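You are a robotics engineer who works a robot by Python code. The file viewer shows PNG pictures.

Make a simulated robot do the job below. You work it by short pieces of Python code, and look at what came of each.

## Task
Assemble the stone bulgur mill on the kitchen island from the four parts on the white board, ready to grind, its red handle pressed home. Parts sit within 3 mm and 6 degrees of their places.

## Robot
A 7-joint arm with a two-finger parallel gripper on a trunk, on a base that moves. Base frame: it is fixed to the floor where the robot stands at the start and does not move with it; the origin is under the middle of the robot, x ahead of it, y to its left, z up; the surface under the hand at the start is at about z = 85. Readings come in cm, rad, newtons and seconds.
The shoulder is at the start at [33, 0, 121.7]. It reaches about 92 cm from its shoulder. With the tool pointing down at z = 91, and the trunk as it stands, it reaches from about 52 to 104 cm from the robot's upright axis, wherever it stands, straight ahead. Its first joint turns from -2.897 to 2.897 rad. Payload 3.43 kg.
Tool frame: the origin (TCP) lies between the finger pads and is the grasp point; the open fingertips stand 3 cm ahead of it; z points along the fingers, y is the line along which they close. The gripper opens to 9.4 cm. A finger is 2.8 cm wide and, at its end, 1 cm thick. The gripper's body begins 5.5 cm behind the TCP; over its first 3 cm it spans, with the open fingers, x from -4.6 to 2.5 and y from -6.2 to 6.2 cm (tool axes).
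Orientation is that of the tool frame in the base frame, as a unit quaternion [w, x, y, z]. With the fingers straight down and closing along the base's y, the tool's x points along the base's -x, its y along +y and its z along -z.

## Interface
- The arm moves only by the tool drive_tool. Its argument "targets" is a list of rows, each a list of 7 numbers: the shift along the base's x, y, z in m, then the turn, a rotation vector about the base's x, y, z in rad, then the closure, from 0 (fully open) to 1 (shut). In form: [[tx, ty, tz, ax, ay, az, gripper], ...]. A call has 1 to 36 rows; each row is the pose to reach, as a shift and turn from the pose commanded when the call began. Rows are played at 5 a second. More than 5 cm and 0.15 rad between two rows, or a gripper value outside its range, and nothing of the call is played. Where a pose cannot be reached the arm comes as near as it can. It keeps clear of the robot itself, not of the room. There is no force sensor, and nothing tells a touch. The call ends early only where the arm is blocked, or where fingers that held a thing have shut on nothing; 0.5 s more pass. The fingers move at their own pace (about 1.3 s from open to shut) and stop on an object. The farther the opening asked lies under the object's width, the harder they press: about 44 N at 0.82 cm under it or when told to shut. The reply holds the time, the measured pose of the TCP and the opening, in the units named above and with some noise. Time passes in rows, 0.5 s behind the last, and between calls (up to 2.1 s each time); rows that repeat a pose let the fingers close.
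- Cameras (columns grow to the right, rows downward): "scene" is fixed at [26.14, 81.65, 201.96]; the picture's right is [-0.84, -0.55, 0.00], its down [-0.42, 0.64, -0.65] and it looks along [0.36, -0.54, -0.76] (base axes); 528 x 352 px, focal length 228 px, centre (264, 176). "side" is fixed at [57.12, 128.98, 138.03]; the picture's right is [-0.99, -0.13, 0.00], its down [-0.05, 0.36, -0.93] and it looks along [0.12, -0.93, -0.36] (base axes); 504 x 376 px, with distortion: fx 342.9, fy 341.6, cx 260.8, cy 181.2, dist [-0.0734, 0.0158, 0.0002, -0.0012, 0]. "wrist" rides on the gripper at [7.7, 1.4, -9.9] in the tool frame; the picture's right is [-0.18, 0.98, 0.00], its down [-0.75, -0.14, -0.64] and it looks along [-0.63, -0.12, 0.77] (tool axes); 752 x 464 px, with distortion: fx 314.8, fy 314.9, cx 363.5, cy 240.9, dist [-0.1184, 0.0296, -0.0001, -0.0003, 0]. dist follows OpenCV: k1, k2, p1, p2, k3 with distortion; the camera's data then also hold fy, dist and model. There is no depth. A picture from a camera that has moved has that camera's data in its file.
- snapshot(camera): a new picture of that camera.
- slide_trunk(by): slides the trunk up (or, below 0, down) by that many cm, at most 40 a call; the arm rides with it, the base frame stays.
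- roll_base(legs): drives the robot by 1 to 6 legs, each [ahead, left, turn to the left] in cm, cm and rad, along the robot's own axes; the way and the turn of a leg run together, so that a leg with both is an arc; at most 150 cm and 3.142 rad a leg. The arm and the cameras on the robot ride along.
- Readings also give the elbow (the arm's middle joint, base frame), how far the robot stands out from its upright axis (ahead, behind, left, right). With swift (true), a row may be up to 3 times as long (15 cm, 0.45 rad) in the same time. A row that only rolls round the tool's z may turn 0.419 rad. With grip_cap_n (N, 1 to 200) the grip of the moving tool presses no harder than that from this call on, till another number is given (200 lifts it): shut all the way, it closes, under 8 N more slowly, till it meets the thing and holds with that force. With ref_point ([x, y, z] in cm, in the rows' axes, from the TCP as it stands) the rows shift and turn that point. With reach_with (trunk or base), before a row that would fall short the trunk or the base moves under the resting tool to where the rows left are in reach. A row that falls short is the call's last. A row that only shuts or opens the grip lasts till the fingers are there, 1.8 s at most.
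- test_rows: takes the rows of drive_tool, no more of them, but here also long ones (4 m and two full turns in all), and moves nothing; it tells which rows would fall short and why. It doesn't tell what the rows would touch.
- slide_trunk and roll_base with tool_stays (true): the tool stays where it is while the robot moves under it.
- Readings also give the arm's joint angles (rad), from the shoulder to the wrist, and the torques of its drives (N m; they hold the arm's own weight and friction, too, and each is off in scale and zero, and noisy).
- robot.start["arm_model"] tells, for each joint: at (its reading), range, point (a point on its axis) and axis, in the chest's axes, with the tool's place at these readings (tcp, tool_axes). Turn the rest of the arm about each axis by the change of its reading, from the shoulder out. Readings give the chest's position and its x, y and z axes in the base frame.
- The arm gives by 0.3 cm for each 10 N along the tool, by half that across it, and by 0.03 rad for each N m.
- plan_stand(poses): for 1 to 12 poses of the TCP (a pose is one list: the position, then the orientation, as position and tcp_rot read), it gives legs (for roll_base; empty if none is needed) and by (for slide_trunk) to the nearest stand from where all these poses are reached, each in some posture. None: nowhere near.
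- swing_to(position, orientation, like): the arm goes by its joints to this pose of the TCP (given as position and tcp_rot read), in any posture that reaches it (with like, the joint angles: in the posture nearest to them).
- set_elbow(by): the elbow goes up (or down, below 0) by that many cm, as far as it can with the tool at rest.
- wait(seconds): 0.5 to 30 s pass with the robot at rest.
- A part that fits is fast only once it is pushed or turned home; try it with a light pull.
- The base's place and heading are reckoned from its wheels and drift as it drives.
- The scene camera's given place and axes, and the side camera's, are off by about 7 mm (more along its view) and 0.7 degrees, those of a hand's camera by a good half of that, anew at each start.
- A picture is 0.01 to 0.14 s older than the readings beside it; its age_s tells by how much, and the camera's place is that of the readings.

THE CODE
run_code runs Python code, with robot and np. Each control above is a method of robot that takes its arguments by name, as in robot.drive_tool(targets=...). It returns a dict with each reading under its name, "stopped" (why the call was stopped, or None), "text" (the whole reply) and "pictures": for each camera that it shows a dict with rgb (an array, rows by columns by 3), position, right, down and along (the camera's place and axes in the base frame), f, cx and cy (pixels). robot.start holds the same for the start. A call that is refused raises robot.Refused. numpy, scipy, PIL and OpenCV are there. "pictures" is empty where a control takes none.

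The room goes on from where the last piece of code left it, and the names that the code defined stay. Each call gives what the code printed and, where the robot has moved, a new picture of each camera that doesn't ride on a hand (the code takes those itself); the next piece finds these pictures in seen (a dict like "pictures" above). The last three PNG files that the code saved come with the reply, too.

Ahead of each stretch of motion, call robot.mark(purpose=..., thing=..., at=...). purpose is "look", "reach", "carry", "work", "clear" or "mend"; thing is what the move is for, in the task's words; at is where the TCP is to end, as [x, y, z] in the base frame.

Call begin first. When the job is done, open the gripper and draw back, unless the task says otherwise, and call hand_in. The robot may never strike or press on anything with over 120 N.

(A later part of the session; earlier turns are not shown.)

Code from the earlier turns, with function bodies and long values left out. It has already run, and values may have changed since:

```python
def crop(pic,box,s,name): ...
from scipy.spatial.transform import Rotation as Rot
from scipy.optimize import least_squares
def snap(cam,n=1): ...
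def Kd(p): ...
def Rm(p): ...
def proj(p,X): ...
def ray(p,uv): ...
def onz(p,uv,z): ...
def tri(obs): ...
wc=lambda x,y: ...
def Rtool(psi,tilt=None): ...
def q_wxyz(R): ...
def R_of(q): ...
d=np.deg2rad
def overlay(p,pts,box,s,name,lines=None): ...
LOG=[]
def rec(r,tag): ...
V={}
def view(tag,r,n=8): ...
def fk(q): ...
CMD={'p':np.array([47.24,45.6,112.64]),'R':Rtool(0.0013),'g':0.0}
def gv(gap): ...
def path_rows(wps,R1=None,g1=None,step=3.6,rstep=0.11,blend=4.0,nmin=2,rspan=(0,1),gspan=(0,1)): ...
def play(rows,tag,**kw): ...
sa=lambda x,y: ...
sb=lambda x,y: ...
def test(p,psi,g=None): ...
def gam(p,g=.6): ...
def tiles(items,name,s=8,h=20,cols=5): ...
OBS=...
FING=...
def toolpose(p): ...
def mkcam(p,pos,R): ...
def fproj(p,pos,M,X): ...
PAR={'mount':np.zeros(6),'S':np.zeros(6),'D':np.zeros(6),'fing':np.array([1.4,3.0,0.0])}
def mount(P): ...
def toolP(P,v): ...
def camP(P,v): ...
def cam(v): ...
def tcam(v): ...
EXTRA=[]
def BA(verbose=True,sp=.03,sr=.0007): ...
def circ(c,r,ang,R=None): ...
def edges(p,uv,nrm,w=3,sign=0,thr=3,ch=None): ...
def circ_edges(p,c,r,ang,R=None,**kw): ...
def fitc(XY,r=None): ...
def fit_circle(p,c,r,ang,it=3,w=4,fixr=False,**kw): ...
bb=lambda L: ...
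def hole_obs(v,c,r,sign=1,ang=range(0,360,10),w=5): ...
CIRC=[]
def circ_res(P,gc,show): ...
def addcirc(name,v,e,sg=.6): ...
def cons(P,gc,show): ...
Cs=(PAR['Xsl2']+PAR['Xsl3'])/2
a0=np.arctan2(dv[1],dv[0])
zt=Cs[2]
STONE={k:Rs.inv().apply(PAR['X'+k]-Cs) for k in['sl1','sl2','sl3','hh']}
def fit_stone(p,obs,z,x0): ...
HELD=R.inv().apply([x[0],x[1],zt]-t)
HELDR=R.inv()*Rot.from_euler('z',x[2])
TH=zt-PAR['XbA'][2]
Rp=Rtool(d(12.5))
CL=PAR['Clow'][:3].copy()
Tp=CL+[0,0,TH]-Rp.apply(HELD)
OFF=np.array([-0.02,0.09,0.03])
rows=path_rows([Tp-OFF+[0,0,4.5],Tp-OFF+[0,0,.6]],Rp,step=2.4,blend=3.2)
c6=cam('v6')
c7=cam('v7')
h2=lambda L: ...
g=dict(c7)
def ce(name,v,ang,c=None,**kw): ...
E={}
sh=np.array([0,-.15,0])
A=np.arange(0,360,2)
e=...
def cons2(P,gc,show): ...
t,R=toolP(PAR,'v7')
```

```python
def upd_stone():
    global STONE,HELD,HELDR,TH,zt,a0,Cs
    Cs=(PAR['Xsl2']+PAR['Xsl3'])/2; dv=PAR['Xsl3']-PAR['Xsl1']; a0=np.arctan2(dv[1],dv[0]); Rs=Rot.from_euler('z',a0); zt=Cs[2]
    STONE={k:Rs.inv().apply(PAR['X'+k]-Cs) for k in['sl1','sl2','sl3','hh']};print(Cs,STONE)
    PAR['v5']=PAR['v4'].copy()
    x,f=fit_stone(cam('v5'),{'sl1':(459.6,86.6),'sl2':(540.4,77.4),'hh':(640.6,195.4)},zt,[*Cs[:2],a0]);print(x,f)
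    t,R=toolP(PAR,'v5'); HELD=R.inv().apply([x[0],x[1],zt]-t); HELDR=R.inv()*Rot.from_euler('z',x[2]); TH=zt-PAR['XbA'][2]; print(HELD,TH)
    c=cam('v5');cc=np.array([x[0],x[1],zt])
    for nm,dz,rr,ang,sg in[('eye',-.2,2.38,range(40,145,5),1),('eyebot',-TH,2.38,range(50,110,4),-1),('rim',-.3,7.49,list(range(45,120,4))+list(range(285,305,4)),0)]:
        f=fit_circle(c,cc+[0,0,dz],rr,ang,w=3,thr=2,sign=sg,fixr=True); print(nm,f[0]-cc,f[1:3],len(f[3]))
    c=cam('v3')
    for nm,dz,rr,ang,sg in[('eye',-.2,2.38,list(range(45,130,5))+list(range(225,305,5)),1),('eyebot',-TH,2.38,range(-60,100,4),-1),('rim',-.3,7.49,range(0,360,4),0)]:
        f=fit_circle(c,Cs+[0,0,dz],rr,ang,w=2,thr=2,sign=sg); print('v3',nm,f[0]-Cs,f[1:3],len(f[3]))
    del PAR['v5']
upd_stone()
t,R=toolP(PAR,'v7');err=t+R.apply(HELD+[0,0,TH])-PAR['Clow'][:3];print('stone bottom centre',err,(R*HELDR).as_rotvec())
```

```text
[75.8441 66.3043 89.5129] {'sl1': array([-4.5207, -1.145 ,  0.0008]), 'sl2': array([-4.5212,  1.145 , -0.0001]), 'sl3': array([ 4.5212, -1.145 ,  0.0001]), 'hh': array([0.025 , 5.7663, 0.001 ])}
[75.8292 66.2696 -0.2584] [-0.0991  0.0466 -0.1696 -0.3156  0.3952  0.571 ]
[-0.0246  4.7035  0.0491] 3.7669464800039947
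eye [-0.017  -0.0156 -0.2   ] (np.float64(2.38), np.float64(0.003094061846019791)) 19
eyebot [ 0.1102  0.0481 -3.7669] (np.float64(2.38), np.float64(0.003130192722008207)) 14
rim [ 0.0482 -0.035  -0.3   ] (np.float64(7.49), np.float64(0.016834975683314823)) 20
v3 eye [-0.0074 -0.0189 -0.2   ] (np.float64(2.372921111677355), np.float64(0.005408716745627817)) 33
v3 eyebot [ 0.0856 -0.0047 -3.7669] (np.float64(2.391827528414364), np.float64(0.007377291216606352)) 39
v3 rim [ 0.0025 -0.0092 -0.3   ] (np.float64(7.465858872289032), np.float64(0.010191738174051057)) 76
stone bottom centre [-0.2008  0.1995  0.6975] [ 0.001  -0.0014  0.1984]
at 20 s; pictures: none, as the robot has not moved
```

```python
def rel(L,g=None,rv=(0,0,0)): return [[*map(float,np.array(x[:3])/100),*map(float,rv),float(CMD['g'] if g is None else g)] for x in L]
r=play(rel([(.19,-.2,-.3),(.19,-.2,-.55),(.19,-.2,-.7)]),'v8'); p=view('v8',r); print(toolpose(p)[0]-toolpose(V['v7'])[0], fk(r['joint angles'])[0]-fk(LOG[-2][1]['joint angles'])[0])
g=tcam('v8');g['rgb']=np.clip(p['rgbf']*2.8,0,255).astype(np.uint8)
overlay(g,None,(440,135,490,185),16,'a.png',[proj(g,circ(HELD+[0,0,TH],.748,np.arange(361))),proj(g,circ(HELD+[0,0,TH+.147],.628,np.arange(361)))])
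crop(snap('side',6),(160,160,250,235),10,'b.png')
```

```text
v8 stopped None | pos [91.84, 20.91, 94.41] rot [-0.001, -0.11, 0.994, 0.0] gap 5.71 t 20.5
  q [-0.869, 0.972, 1.255, 1.237, -0.906, -1.632, -0.471] 
  tau [1.42, 23.94, -11.51, 6.69, -1.74, -0.46, 0.02] 
  chest [37.96, 10.93, 135.25] base [5.13, 10.88, -0.003] elbow [60.77, 32.53, 115.2]
  cmd [91.8255 20.8815 94.3512] err [0.0145 0.0285 0.0588] roterr [-0.0002  0.002   0.0023]
  cam in tool [  7.6536   1.3335 -10.0445]
[ 0.3469 -0.2645 -0.7799] [ 0.3245 -0.1725 -0.7013]
at 20 s; pictures: scene, side, a.png, b.png
```

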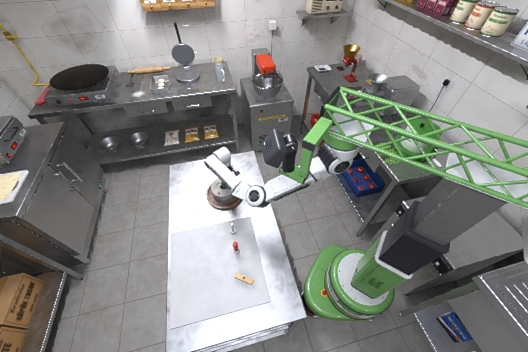

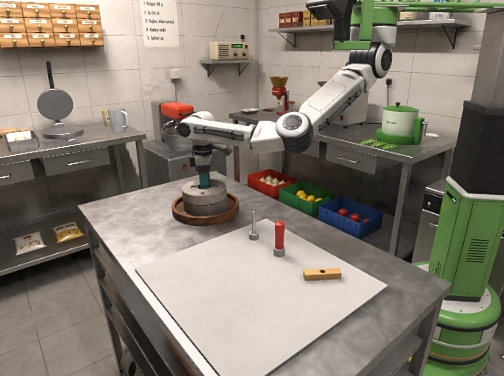

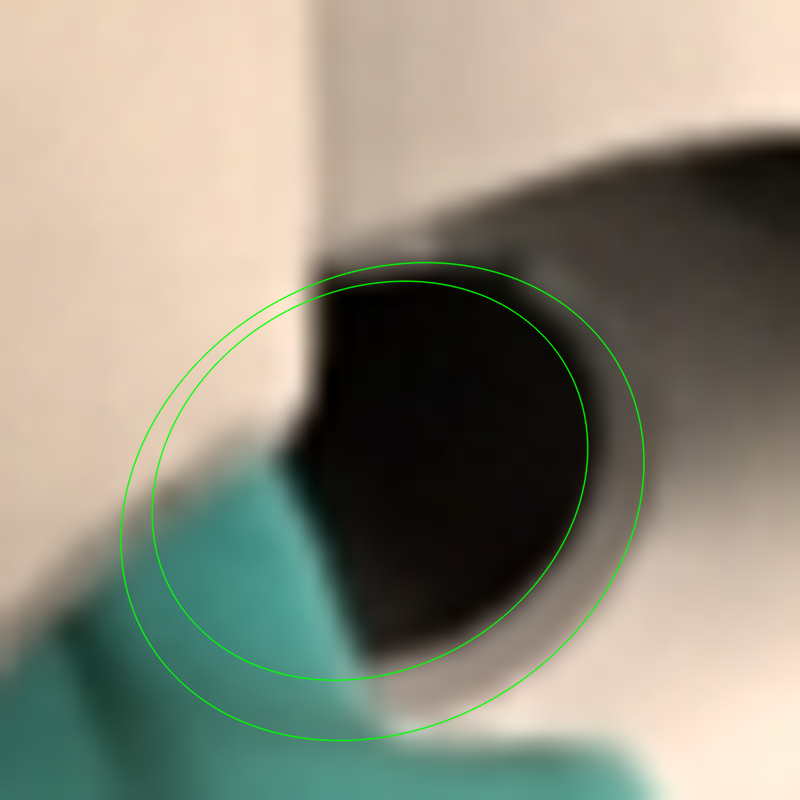

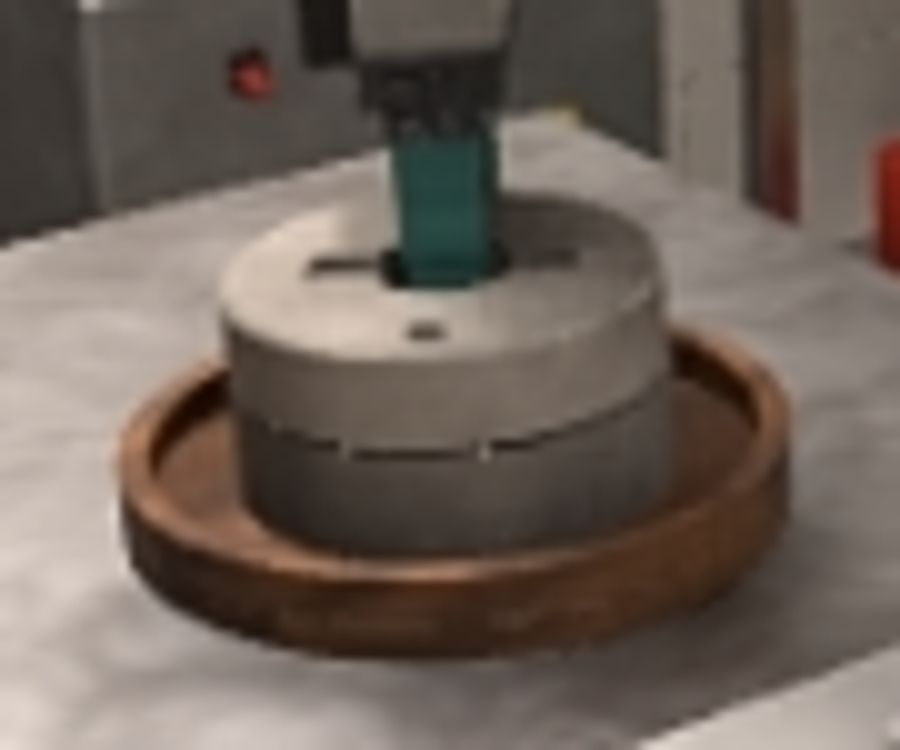

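```python
r=play(rel([(-.03,.04,-.1),(-.03,.04,-.2)]),'v9'); p=view('v9',r); print(toolpose(p)[0]-toolpose(V['v8'])[0], fk(r['joint angles'])[0]-fk(LOG[-2][1]['joint angles'])[0])
g=tcam('v9');g['rgb']=np.clip(p['rgbf']*2.8,0,255).astype(np.uint8)
overlay(g,None,(440,135,490,185),16,'a.png',[proj(g,circ(HELD+[0,0,TH],.748,np.arange(361))),proj(g,circ(HELD+[0,0,TH+.147],.628,np.arange(361)))])
crop(snap('side',6),(160,160,250,235),10,'b.png')
```

```text
v9 stopped None | pos [91.87, 20.98, 94.32] rot [-0.001, -0.11, 0.994, 0.002] gap 5.71 t 21.2
  q [-0.871, 0.97, 1.258, 1.243, -0.902, -1.632, -0.475] 
  tau [1.51, 23.11, -10.84, 5.65, -1.46, -0.65, 0.0] 
  chest [37.95, 10.93, 135.26] base [5.13, 10.88, -0.003] elbow [60.92, 32.61, 115.62]
  cmd [91.7955 20.9215 94.1512] err [0.0745 0.0585 0.1688] roterr [0.0038 0.0024 0.0023]
  cam in tool [  7.7787   1.3007 -10.2326]
[-0.0624 -0.0146  0.114 ] [-0.0894 -0.0616 -0.0755]
at 21 s; pictures: scene, side, a.png, b.png
```

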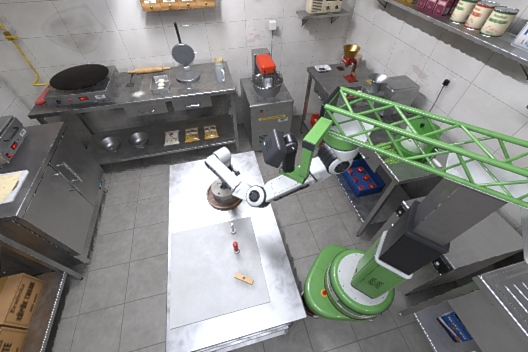

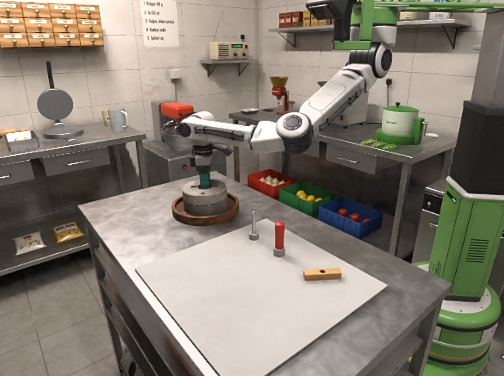

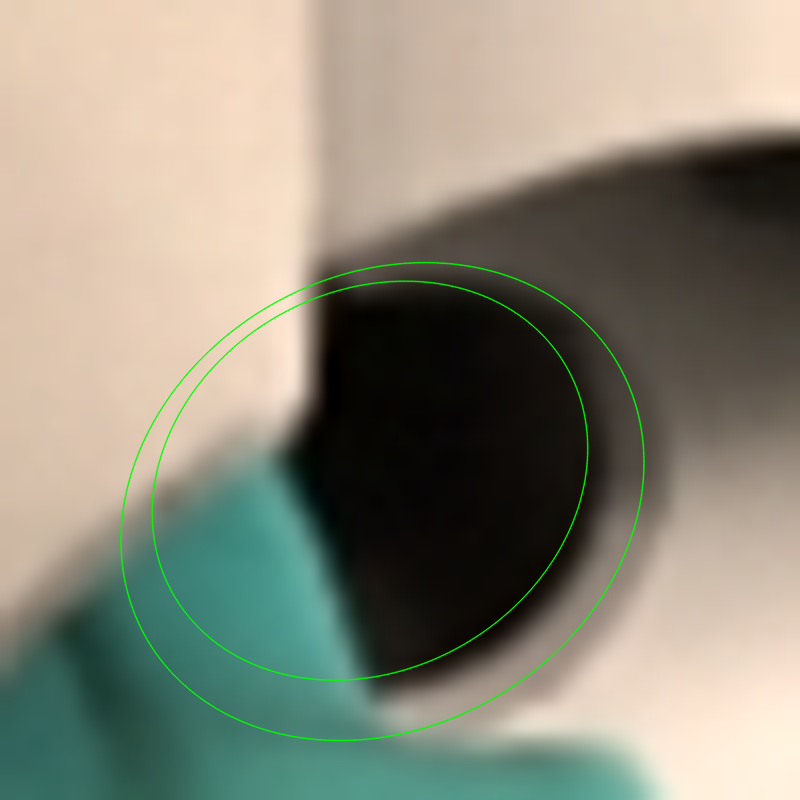

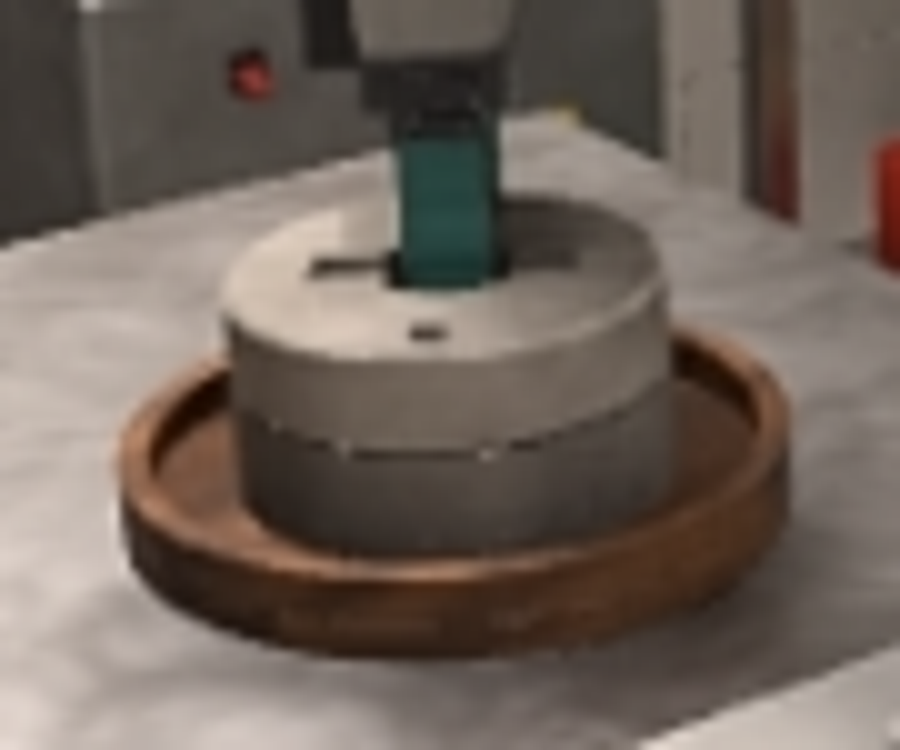

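```python
cc=lambda L:np.array(L)/5+[30,20]-.5
print('pintop',tri([(cam('v3'),cc((412,1130))),(cam('v1'),np.array((375.5,292.3))),(cam('D'),np.array([175+551/7-.5,200+77/7-.5]))]))
print('pinbase',tri([(cam('v3'),cc((652,872))),(cam('v1'),np.array((373.8,256))),(cam('D'),np.array([175+552/7-.5,200+231/7-.5]))]))
print('handtop',tri([(cam('v3'),cc((187,346))),(cam('v2'),np.array((243,113))),(cam('v1'),np.array((431,241))),(cam('D'),np.array([175+735/7-.5,200+164/7-.5]))]))
def cyl_sil(p,a,b,r,ts):
    a=np.array(a,float);b=np.array(b,float);u=(b-a)/np.linalg.norm(b-a);out=[]
    for s in(-1,1):
        X=a+np.outer(ts,b-a); w=X-p['position']; w-=np.outer(w@u,u); L=np.linalg.norm(w,axis=1,keepdims=True); w/=L; n=np.cross(u,w)*s
        rr=np.reshape(r,(-1,1)); k=rr/L; Y=X+rr*(n*np.sqrt(1-k*k)-w*k); uv=proj(p,Y); t=proj(p,Y+u*.01)-uv; nn=np.c_[t[:,1],-t[:,0]]; nn/=np.linalg.norm(nn,axis=1,keepdims=True)
        nn*=np.sign(((uv-proj(p,X))*nn).sum(1))[:,None]; out.append((uv,nn))
    return out
def cyl_edges(p,a,b,r,ts,**kw):
    o=[]
    for uv,nn in cyl_sil(p,a,b,r,ts):
        e,ok=edges(p,uv,nn,**kw); o.append(e[ok])
    return np.vstack(o)
def fit_cyl(obs,a,b,r):
    RY=[(p['position'],ray(p,e)) for p,e in obs]
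    def res(x):
        A=np.r_[x[:2],a[2]];B=np.r_[x[2:4],b[2]];u=(B-A)/np.linalg.norm(B-A);o=[]
        for pos,v in RY:
            n=np.cross(v,u);n/=np.linalg.norm(n,axis=1,keepdims=True);o.append((np.abs(n@(A-pos))-x[4])/np.linalg.norm((A+B)/2-pos)*315)
        return np.concatenate(o)
    s=least_squares(res,[*a[:2],*b[:2],r],loss='soft_l1',f_scale=.3); x=s.x
    return np.r_[x[:2],a[2]],np.r_[x[2:4],b[2]],x[4],np.median(np.abs(s.fun))
pb=tri([(cam('v3'),cc((652,872))),(cam('v1'),np.array((373.8,256)))])[0];ptp=tri([(cam('v3'),cc((412,1130))),(cam('v1'),np.array((375.5,292.3)))])[0];pr=.5
for i in range(2):
    obs=[(cam(v),cyl_edges(cam(v),pb,ptp,pr,ts,w=2.5,thr=3)) for v,ts in[('v1',np.linspace(.1,.85,15)),('v3',np.linspace(.1,.7,15)),('v4',np.linspace(.08,.3,10)),('D',np.linspace(.1,.9,6))]]
    pb,ptp,pr,m=fit_cyl(obs,pb,ptp,pr);print(pb,ptp,pr,m)
overlay(cam('v3'),obs[1][1],(90,160,200,260),8,'a.png',[x[0] for x in cyl_sil(cam('v3'),pb,ptp,pr,np.linspace(0,1,9))])
overlay(cam('v1'),obs[0][1],(340,180,460,300),8,'b.png',[x[0] for x in cyl_sil(cam('v1'),pb,ptp,pr,np.linspace(0,1,9))])
```

```text
pintop (array([71.2294, 42.8224, 94.7052]), [array([-0.56,  0.34]), array([ 0.07, -0.08]), array([-0.05,  0.1 ])])
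pinbase (array([71.2945, 42.7014, 87.5426]), [array([0.45, 0.11]), array([ 0.  , -0.32]), array([-0.  , -0.17])])
handtop (array([63.2185, 50.3612, 95.2354]), [array([-0.62,  0.94]), array([-2.16, -0.21]), array([ 0.97, -0.45]), array([-0.37,  0.25])])
[71.2807 42.7009 87.6108] [71.2785 42.7589 94.6712] 0.5906313892278494 0.08742974651403655
[71.2781 42.6987 87.6108] [71.2835 42.7584 94.6712] 0.5923346854553758 0.07809850080292596
at 21 s; pictures: a.png, b.png
```

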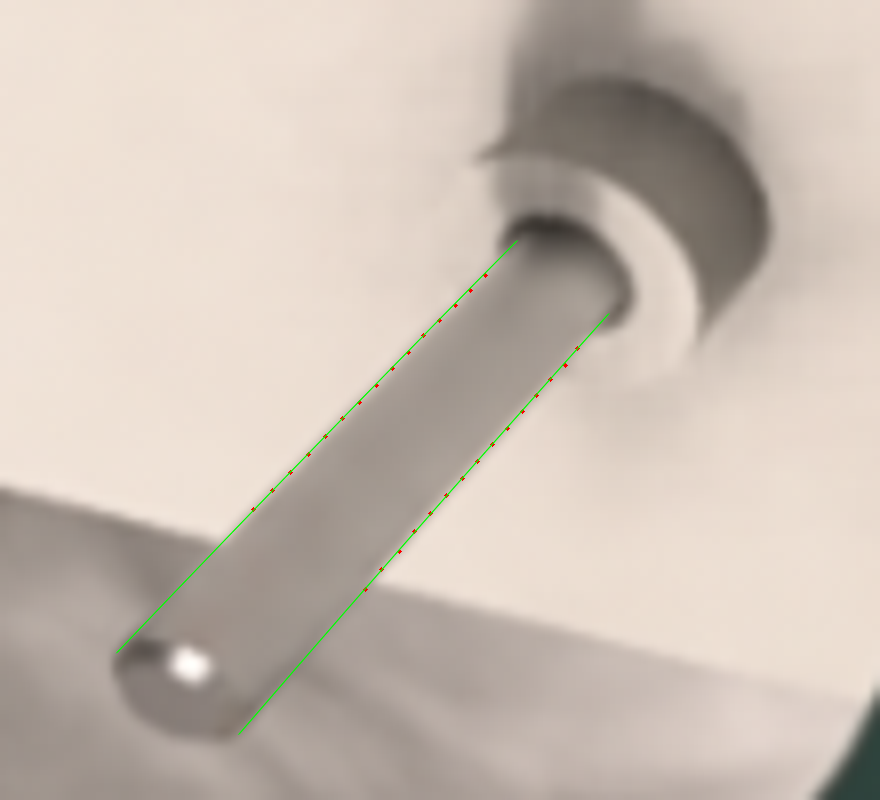

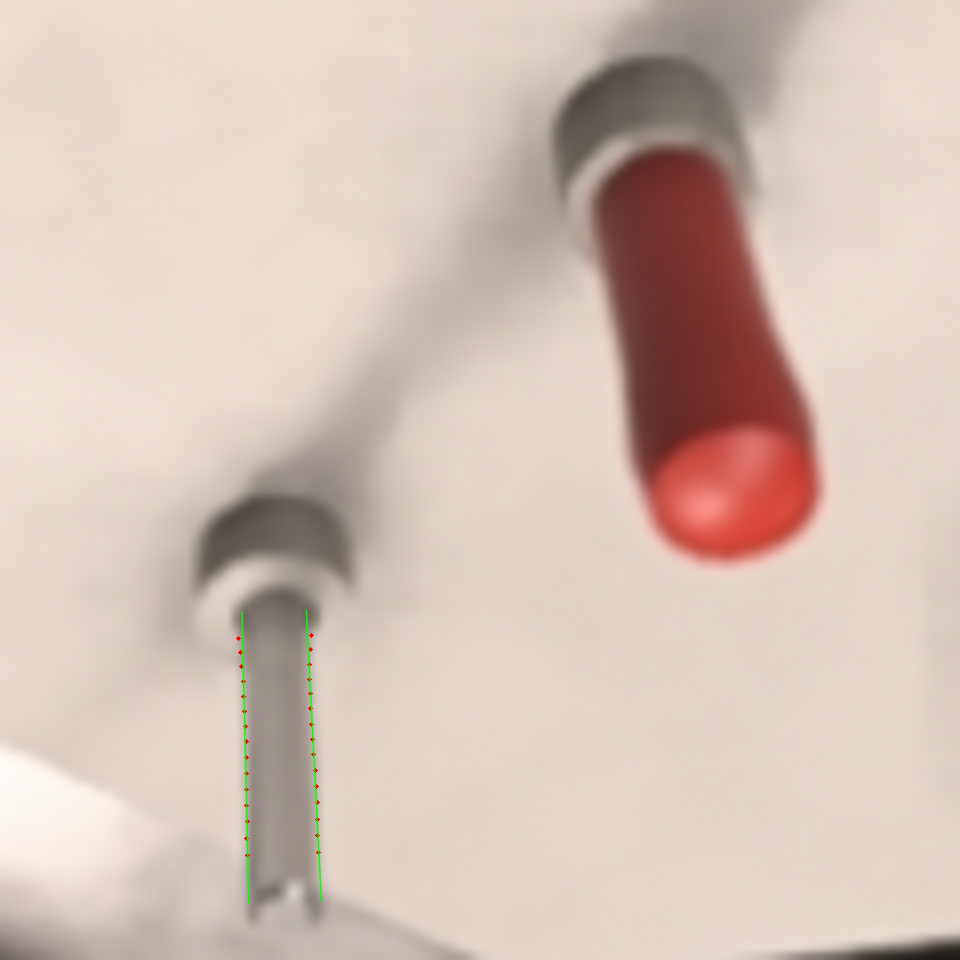

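```python
robot.mark(purpose='clear',thing='upper stone',at=(CMD['p']+[0,0,6]).tolist())
r=play(rel([(0,0,0)],gv(7.9)),'v10'); p=view('v10',r); crop(p,(0,0,752,464),2,'a.png')
robot.mark(purpose='reach',thing='steel pin',at=[71.28,42.75,95.9])
OFF=np.array([-0.02,0.08,0.08])
rows=path_rows([CMD['p']+[0,0,8.0],np.array([71.28,42.75,101.0])-OFF],Rp,gv(4.0),step=3.0,blend=4.0,gspan=(.2,.9))
t=robot.test_rows(targets=rows)['text'];print(len(rows),t)
if t.startswith('every') and r['finger_gap']>7.5:
    r=play(rows,'v11'); p=view('v11',r); crop(p,(0,0,752,464),2,'b.png'); print(toolpose(p)[0])
```

```text
v10 stopped None | pos [91.77, 20.91, 94.44] rot [-0.001, -0.109, 0.994, 0.002] gap 7.92 t 22.4
  q [-0.873, 0.969, 1.257, 1.241, -0.901, -1.63, -0.469] 
  tau [1.43, 17.54, -7.31, 4.07, -1.29, -0.05, 0.06] 
  chest [37.91, 10.92, 135.27] base [5.13, 10.88, -0.003] elbow [60.61, 32.78, 115.27]
  cmd [91.7955 20.9215 94.1512] err [-0.0255 -0.0115  0.2888] roterr [0.0038 0.0024 0.0003]
  cam in tool [  7.6942   1.4907 -10.0719]
17 every row is in reach
v11 stopped None | pos [71.22, 42.62, 101.02] rot [0.0, -0.11, 0.994, 0.0] gap 3.98 t 26.4
  q [-1.669, 1.049, 1.426, 1.684, -1.059, -1.752, -0.15] 
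  tau [1.94, 15.7, -8.56, 3.21, -1.25, -0.07, 0.01] 
  chest [37.9, 10.93, 135.34] base [5.13, 10.88, -0.003] elbow [38.36, 43.64, 117.61]
  cmd [ 71.3   42.67 100.92] err [-0.08 -0.05  0.1 ] roterr [-0.     -0.      0.0023]
  cam in tool [  7.5944   1.4148 -10.09  ]
[ 71.2819  42.6399 101.0682]
at 26 s; pictures: scene, side, a.png, b.png
```

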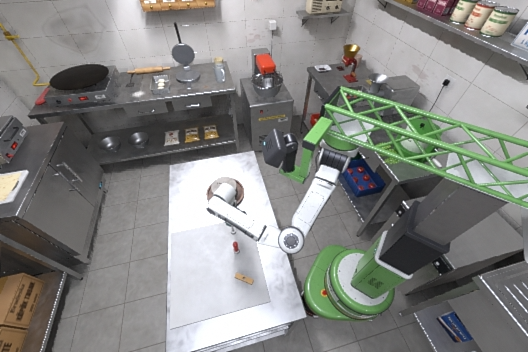

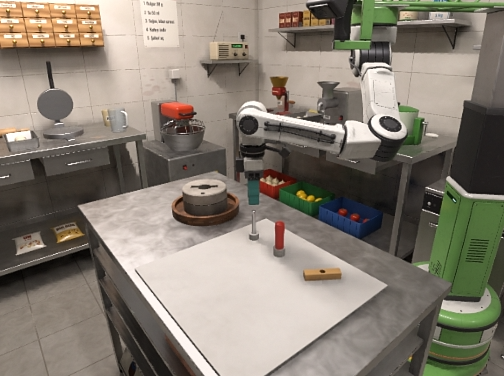

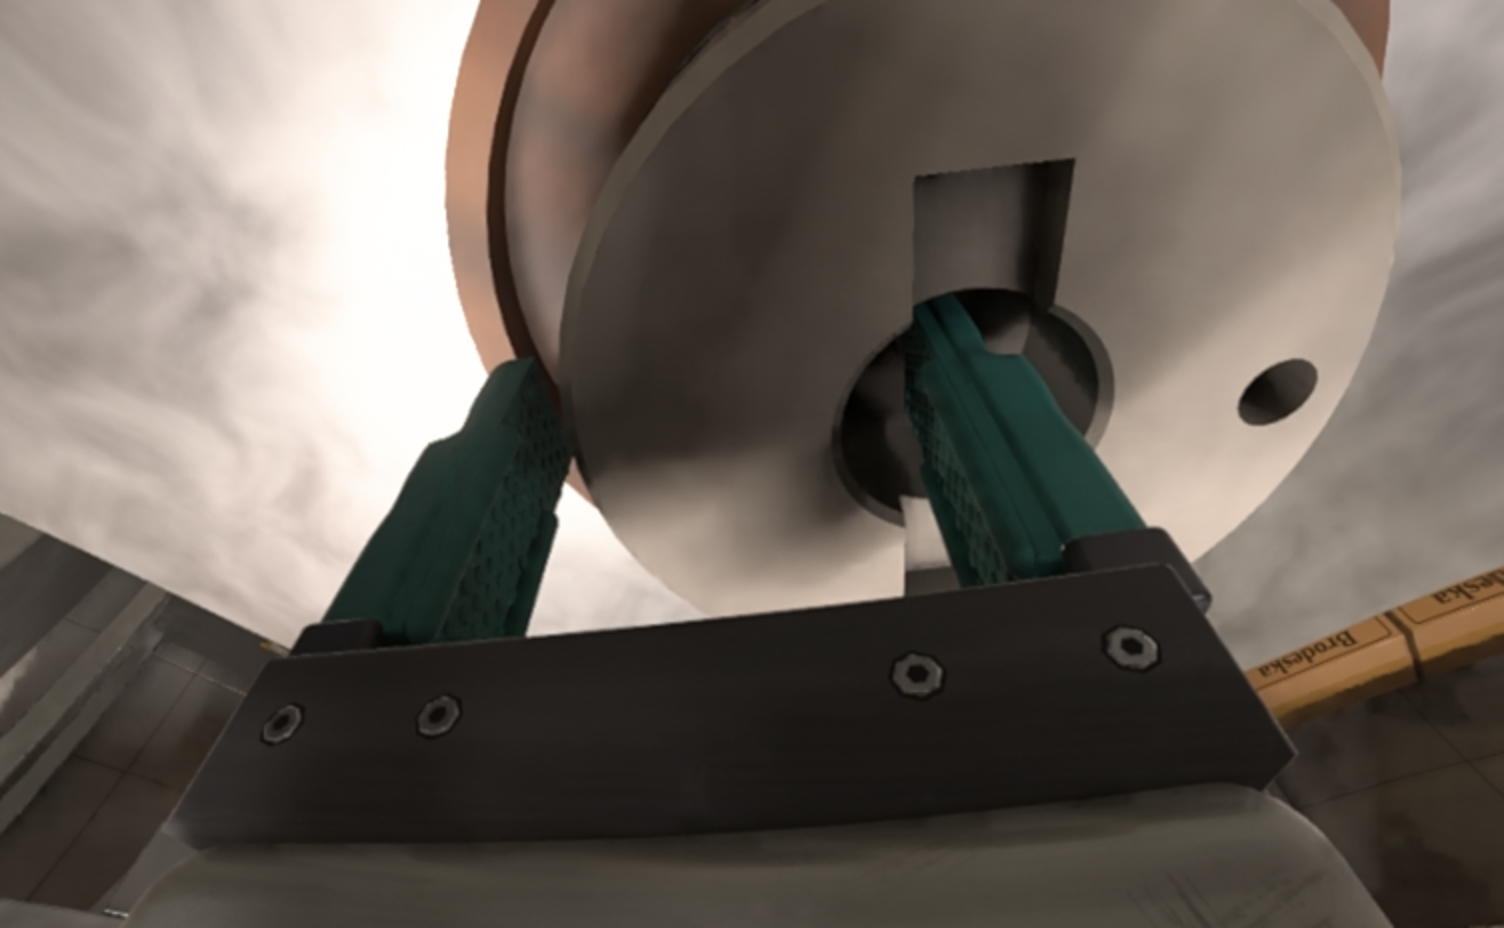

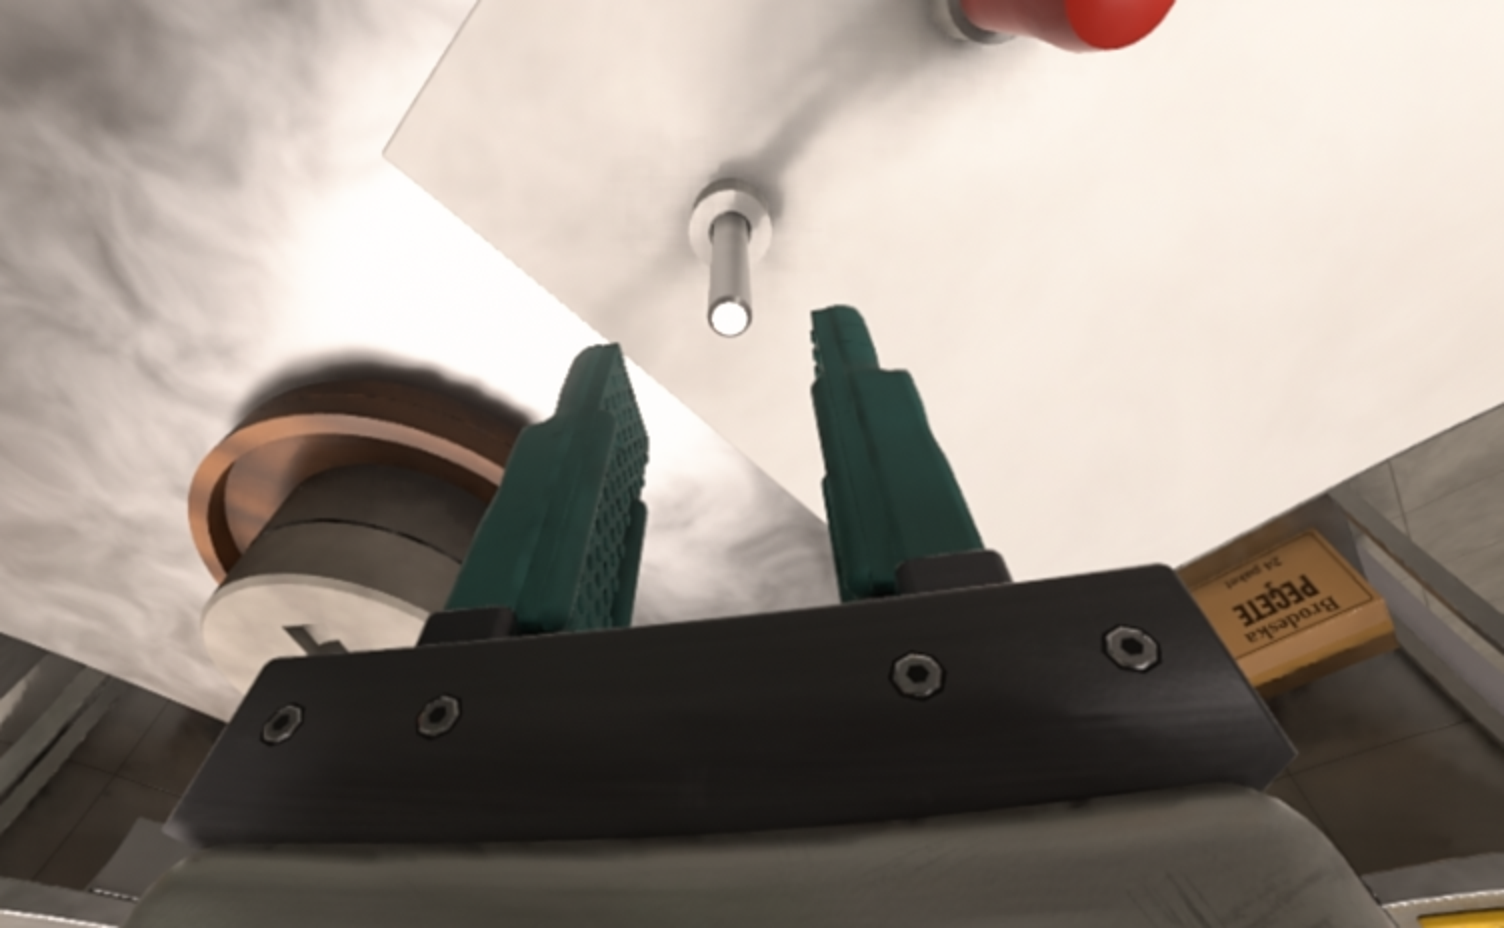

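```python
OBS['bA']['v11']=(190.8,76.6)
FING+= [(3.98,1,-1,(308.7,171.3)),(3.98,1,1,(405.0,155.2))]
c=cam('v11')
f=fit_circle(c,onz(c,(364.3,158.8),94.7),.45,range(0,360,15),sign=-1,w=2);print(f[:3]); uvp=tuple(proj(c,f[0])[0])
OBS['ptop']={'v11':uvp,'v3':tuple(cc((410,1131))),'D':(175+551/7-.5,200+77/7-.5),'v1':(375.5,292.6)}
e=ce('Cto','v11',np.arange(0,360,4),w=2,sign=-1,thr=6);e=e[(e[:,0]<245)&(e[:,0]>115)&(e[:,1]<240)];addcirc('Cto','v11',e,.8)
e=ce('Cti','v11',np.arange(0,360,4),w=2,sign=1,thr=6);e=e[(e[:,0]<112)&(e[:,1]<280)&(e[:,1]>240)];addcirc('Cti','v11',e,.8)
CYL=[]
def addcyl(name,v,e,sg=.6): CYL.append((name,v,ray(V[v],e)@Rm(V[v]),sg))
def cyl_res(P,gc,show):
    o=[]
    for name,v,nn,sg in CYL:
        x=P[name];pos,M=gc(v);A=np.r_[x[:2],87.6];B=np.r_[x[2:4],94.7];u=(B-A)/np.linalg.norm(B-A)
        n=np.cross(nn@M.T,u);n/=np.linalg.norm(n,axis=1,keepdims=True);rr=(np.abs(n@(A-pos))-x[4])/np.linalg.norm((A+B)/2-pos)*315;o.append(rr/sg)
        if show: print('  cyl',name,v,len(rr),rr.mean().round(2),rr.std().round(2))
    o.append((P['Ypin'][2:4]-P['Xptop'][:2])/.005)
    return np.concatenate(o)
PAR['Ypin']=np.r_[pb[:2],ptp[:2],pr]
for v,(p_,e) in zip(['v1','v3','v4','D'],obs): addcyl('Ypin',v,e,1.)
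addcyl('Ypin','v11',cyl_edges(c,pb,ptp,pr,np.linspace(.2,.9,12),w=3,sign=1),1.)
EXTRA[:]=[circ_res,cons,cons2,cyl_res]
BA(['mount','Clow','Ypin','Xptop','v11','XbA','fing','Chi'],sp=.06,sr=.0013)
tiles([(V['v11'],OBS['bA']['v11']),(gam(V['v11']),FING[-2][3]),(gam(V['v11']),FING[-1][3])],'a.png',cols=3)
t,R=toolP(PAR,'v11');print(t,t-CMD['p'],R.inv().apply(PAR['Xptop']-t))
```

```text
(array([71.35  , 42.7459, 94.7   ]), np.float64(0.463371983236597), np.float64(0.0006127954971507366))
  res bA v1 [-0.459   0.7565]
fing [ 0.1 -0.2  0.7  0.9 -0.3  0.3 -0.5 -0.8 -0.4 -0.2 -0.1  0.6  0.5  0.4  0.6 -0.8  0.1 -0.3 -0.4  0.1]
  circ Clow v6 85 0.0 0.19
  circ Clow D 29 -0.02 0.1
  circ Clow v4 13 0.04 0.19
  circ Cto v6 45 0.01 0.11
  circ Cti v6 26 -0.02 0.07
  circ Ctf v6 17 0.05 0.08
  circ Cto v7 25 -0.03 0.13
  circ Cti v7 24 0.04 0.1
  circ Ctf v7 26 -0.04 0.1
  circ Chi v7 6 0.06 0.14
  circ Cho v7 6 -0.1 0.11
  circ Chi v6 5 -0.11 0.13
  circ Cho v6 11 0.08 0.27
  circ Cto v11 17 -0.0 0.14
  circ Cti v11 9 -0.07 0.08
  cyl Ypin v1 30 0.04 0.2
  cyl Ypin v3 30 -0.05 0.1
  cyl Ypin v4 17 -0.04 0.41
  cyl Ypin D 9 -0.26 0.52
  cyl Ypin v11 24 0.08 0.4
cost 50.36906388649204 660
mount [-0.5373  0.0503  0.6842  0.0054  0.0056 -0.0072] +- [0.051 0.024 0.13  0.001 0.001 0.001]
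fing [1.3716 2.9384 0.0847] +- [0.014 0.104 0.027]
XbA [69.0909 29.8266 85.907 ] +- [0.068 0.073 0.155]
Clow [90.6283 25.5532 90.7799  7.5008] +- [0.072 0.047 0.14  0.025]
Chi [90.6282 25.5528 90.6334  0.6295] +- [0.072 0.047 0.143 0.017]
v11 [-0.0244  0.0511 -0.065   0.0004  0.      0.0006] +- [0.038 0.044 0.054 0.001 0.001 0.001]
Ypin [71.2173 42.7602 71.1918 42.8013  0.5944] +- [0.064 0.052 0.06  0.046 0.009]
Xptop [71.1918 42.8014 94.8521] +- [0.06  0.046 0.14 ]
[ 71.2575  42.691  101.0032] [-0.0425  0.021   0.0832] [0.0468 0.1206 6.1511]
at 26 s; pictures: a.png
```

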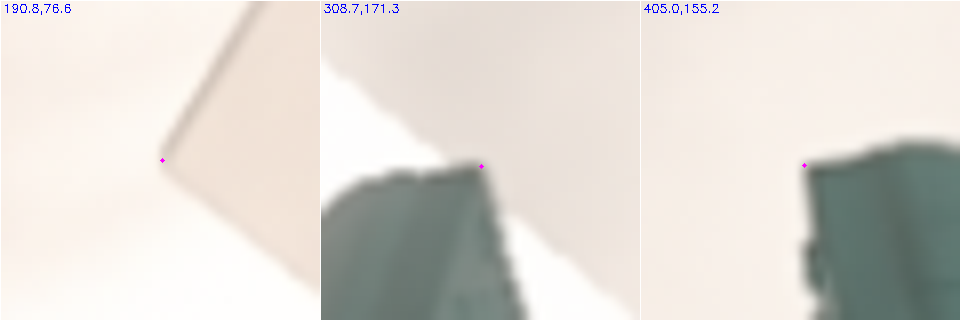

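```python
rows=path_rows([CMD['p']+[-.07,.10,-5.1]],step=2.0)
rows.append(rows[-1][:6]+[1.0])
r=play(rows,'v12'); p=view('v12',r); crop(p,(230,60,500,330),4,'a.png'); print(toolpose(p)[0])
crop(snap('side',6),(220,170,300,260),9,'b.png')
```

```text
v12 stopped None | pos [71.38, 42.63, 96.0] rot [-0.001, -0.11, 0.994, -0.001] gap 1.11 t 28.7
  q [-1.681, 0.997, 1.494, 1.62, -0.998, -1.662, -0.112] 
  tau [1.69, 15.19, -8.23, 3.76, -1.37, -0.01, 0.03] 
  chest [37.9, 10.93, 135.33] base [5.13, 10.88, -0.003] elbow [38.15, 42.32, 115.66]
  cmd [71.23 42.77 95.82] err [ 0.15 -0.14  0.18] roterr [-0.0022  0.0018  0.0023]
  cam in tool [  7.6783   1.5337 -10.1058]
[71.3389 42.7775 96.0684]
at 29 s; pictures: scene, side, a.png, b.png
```

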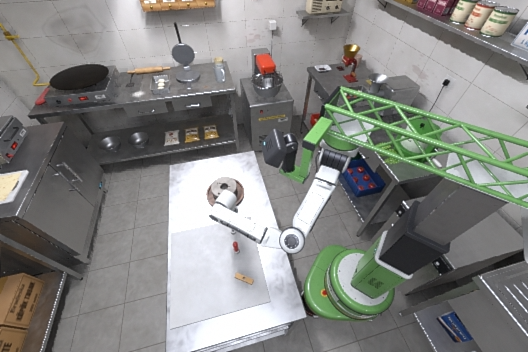

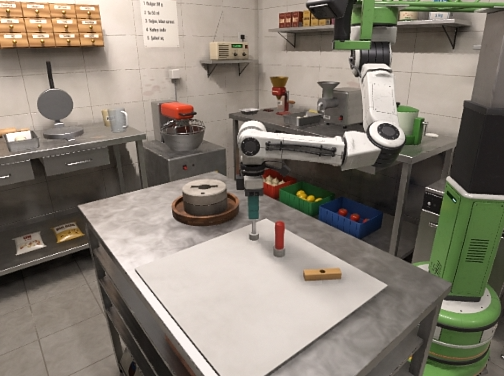

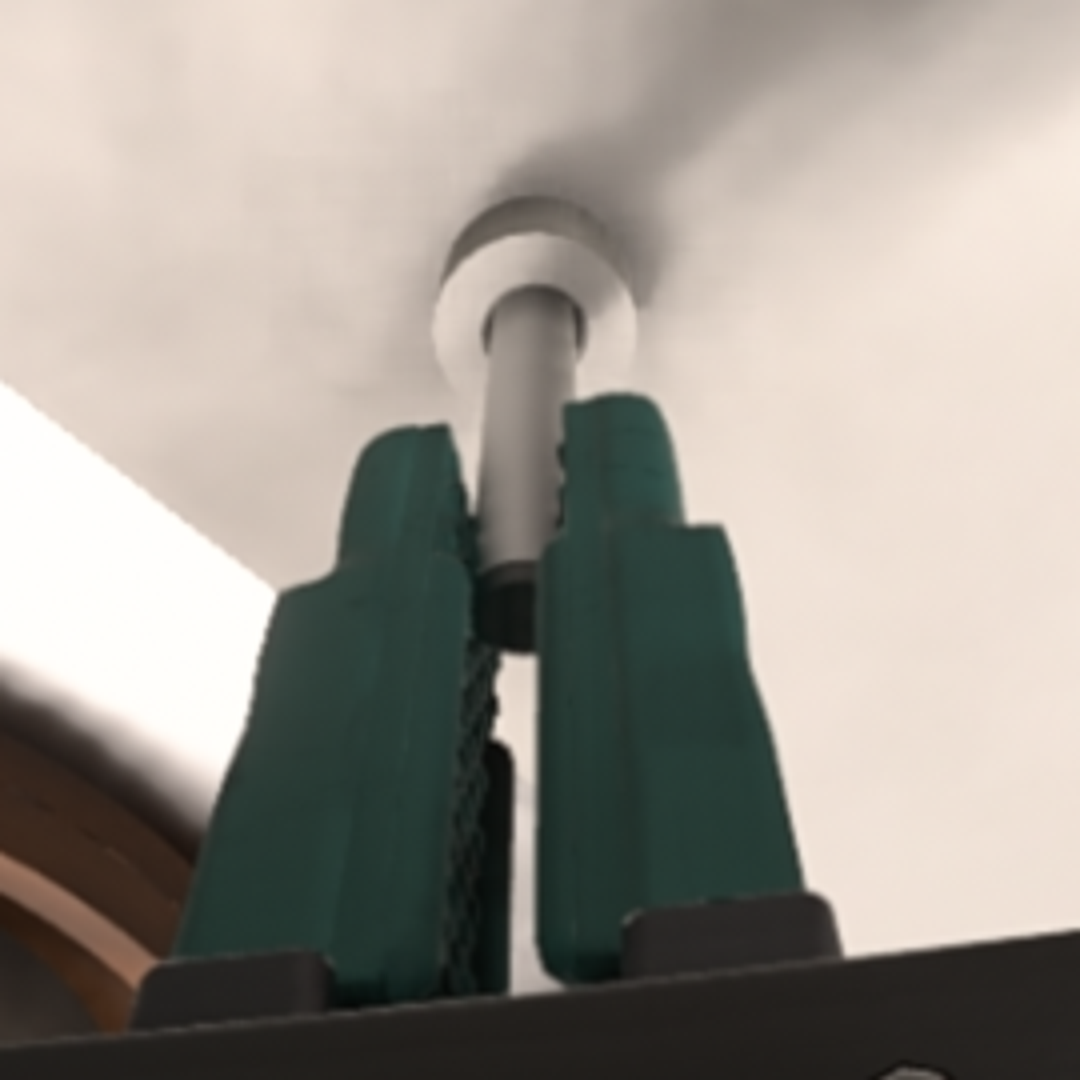

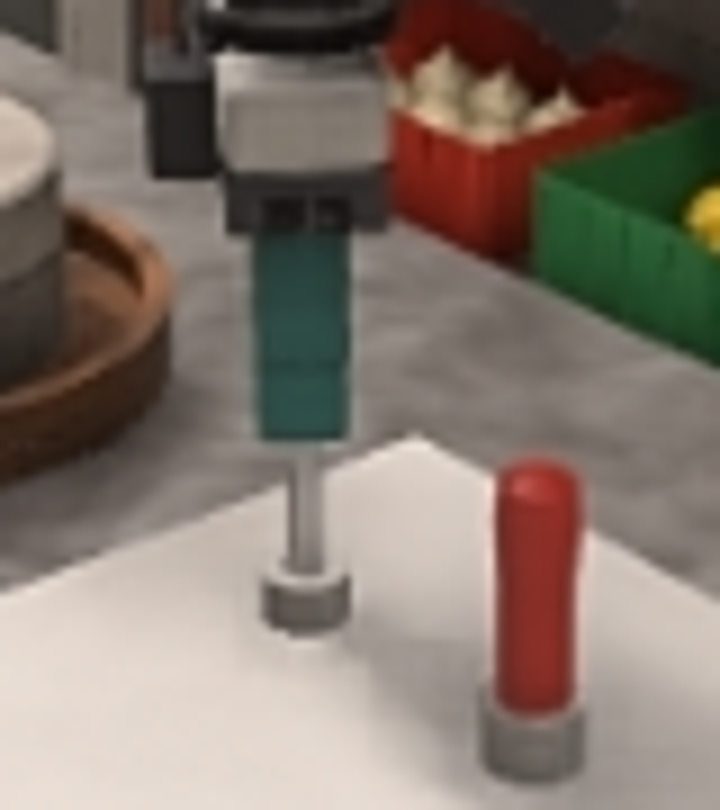

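```python
CL=PAR['Clow'][:3].copy(); OFF=np.array([0,0.03,0.13])
robot.mark(purpose='carry',thing='steel pin',at=[float(CL[0]),float(CL[1]),98.0])
rows=path_rows([np.r_[CMD['p'][:2],108.2],np.r_[CL[:2],108.2]-OFF,np.r_[CL[:2],105.6]-OFF],step=3.2,blend=[7,2.4])
t=robot.test_rows(targets=rows)['text'];print(len(rows),t)
if t.startswith('every'):
    r=play(rows,'v13'); p=view('v13',r); crop(p,(180,0,560,280),4,'a.png'); print(toolpose(p)[0])
    V['D13']=snap('side',12);crop(V['D13'],(160,130,250,230),10,'b.png')
```

```text
16 every row is in reach
v13 stopped stopped in row 5: the held thing left the tool; the commanded pose is now the measured one | pos [71.59, 42.52, 103.5] rot [0.0, -0.11, 0.994, 0.0] gap 0.01 t 30.0
  q [-1.653, 1.122, 1.435, 1.7, -1.134, -1.749, -0.197] 
  tau [1.87, 15.49, -9.08, 2.42, -1.38, -0.14, 0.1] 
  chest [37.9, 10.93, 135.33] base [5.13, 10.88, -0.003] elbow [38.77, 44.74, 120.2]
  cmd [ 90.6283  25.5232 105.47  ] err [-19.0383  16.9968  -1.97  ] roterr [-0.     -0.      0.0023]
  TEXT ['stopped in row 5: the held thing left the tool; the commanded pose is now the measured one']
  cam in tool [  7.6119   1.3367 -10.06  ]
[ 71.6377  42.4924 103.5083]
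at 30 s; pictures: scene, side, a.png, b.png
```

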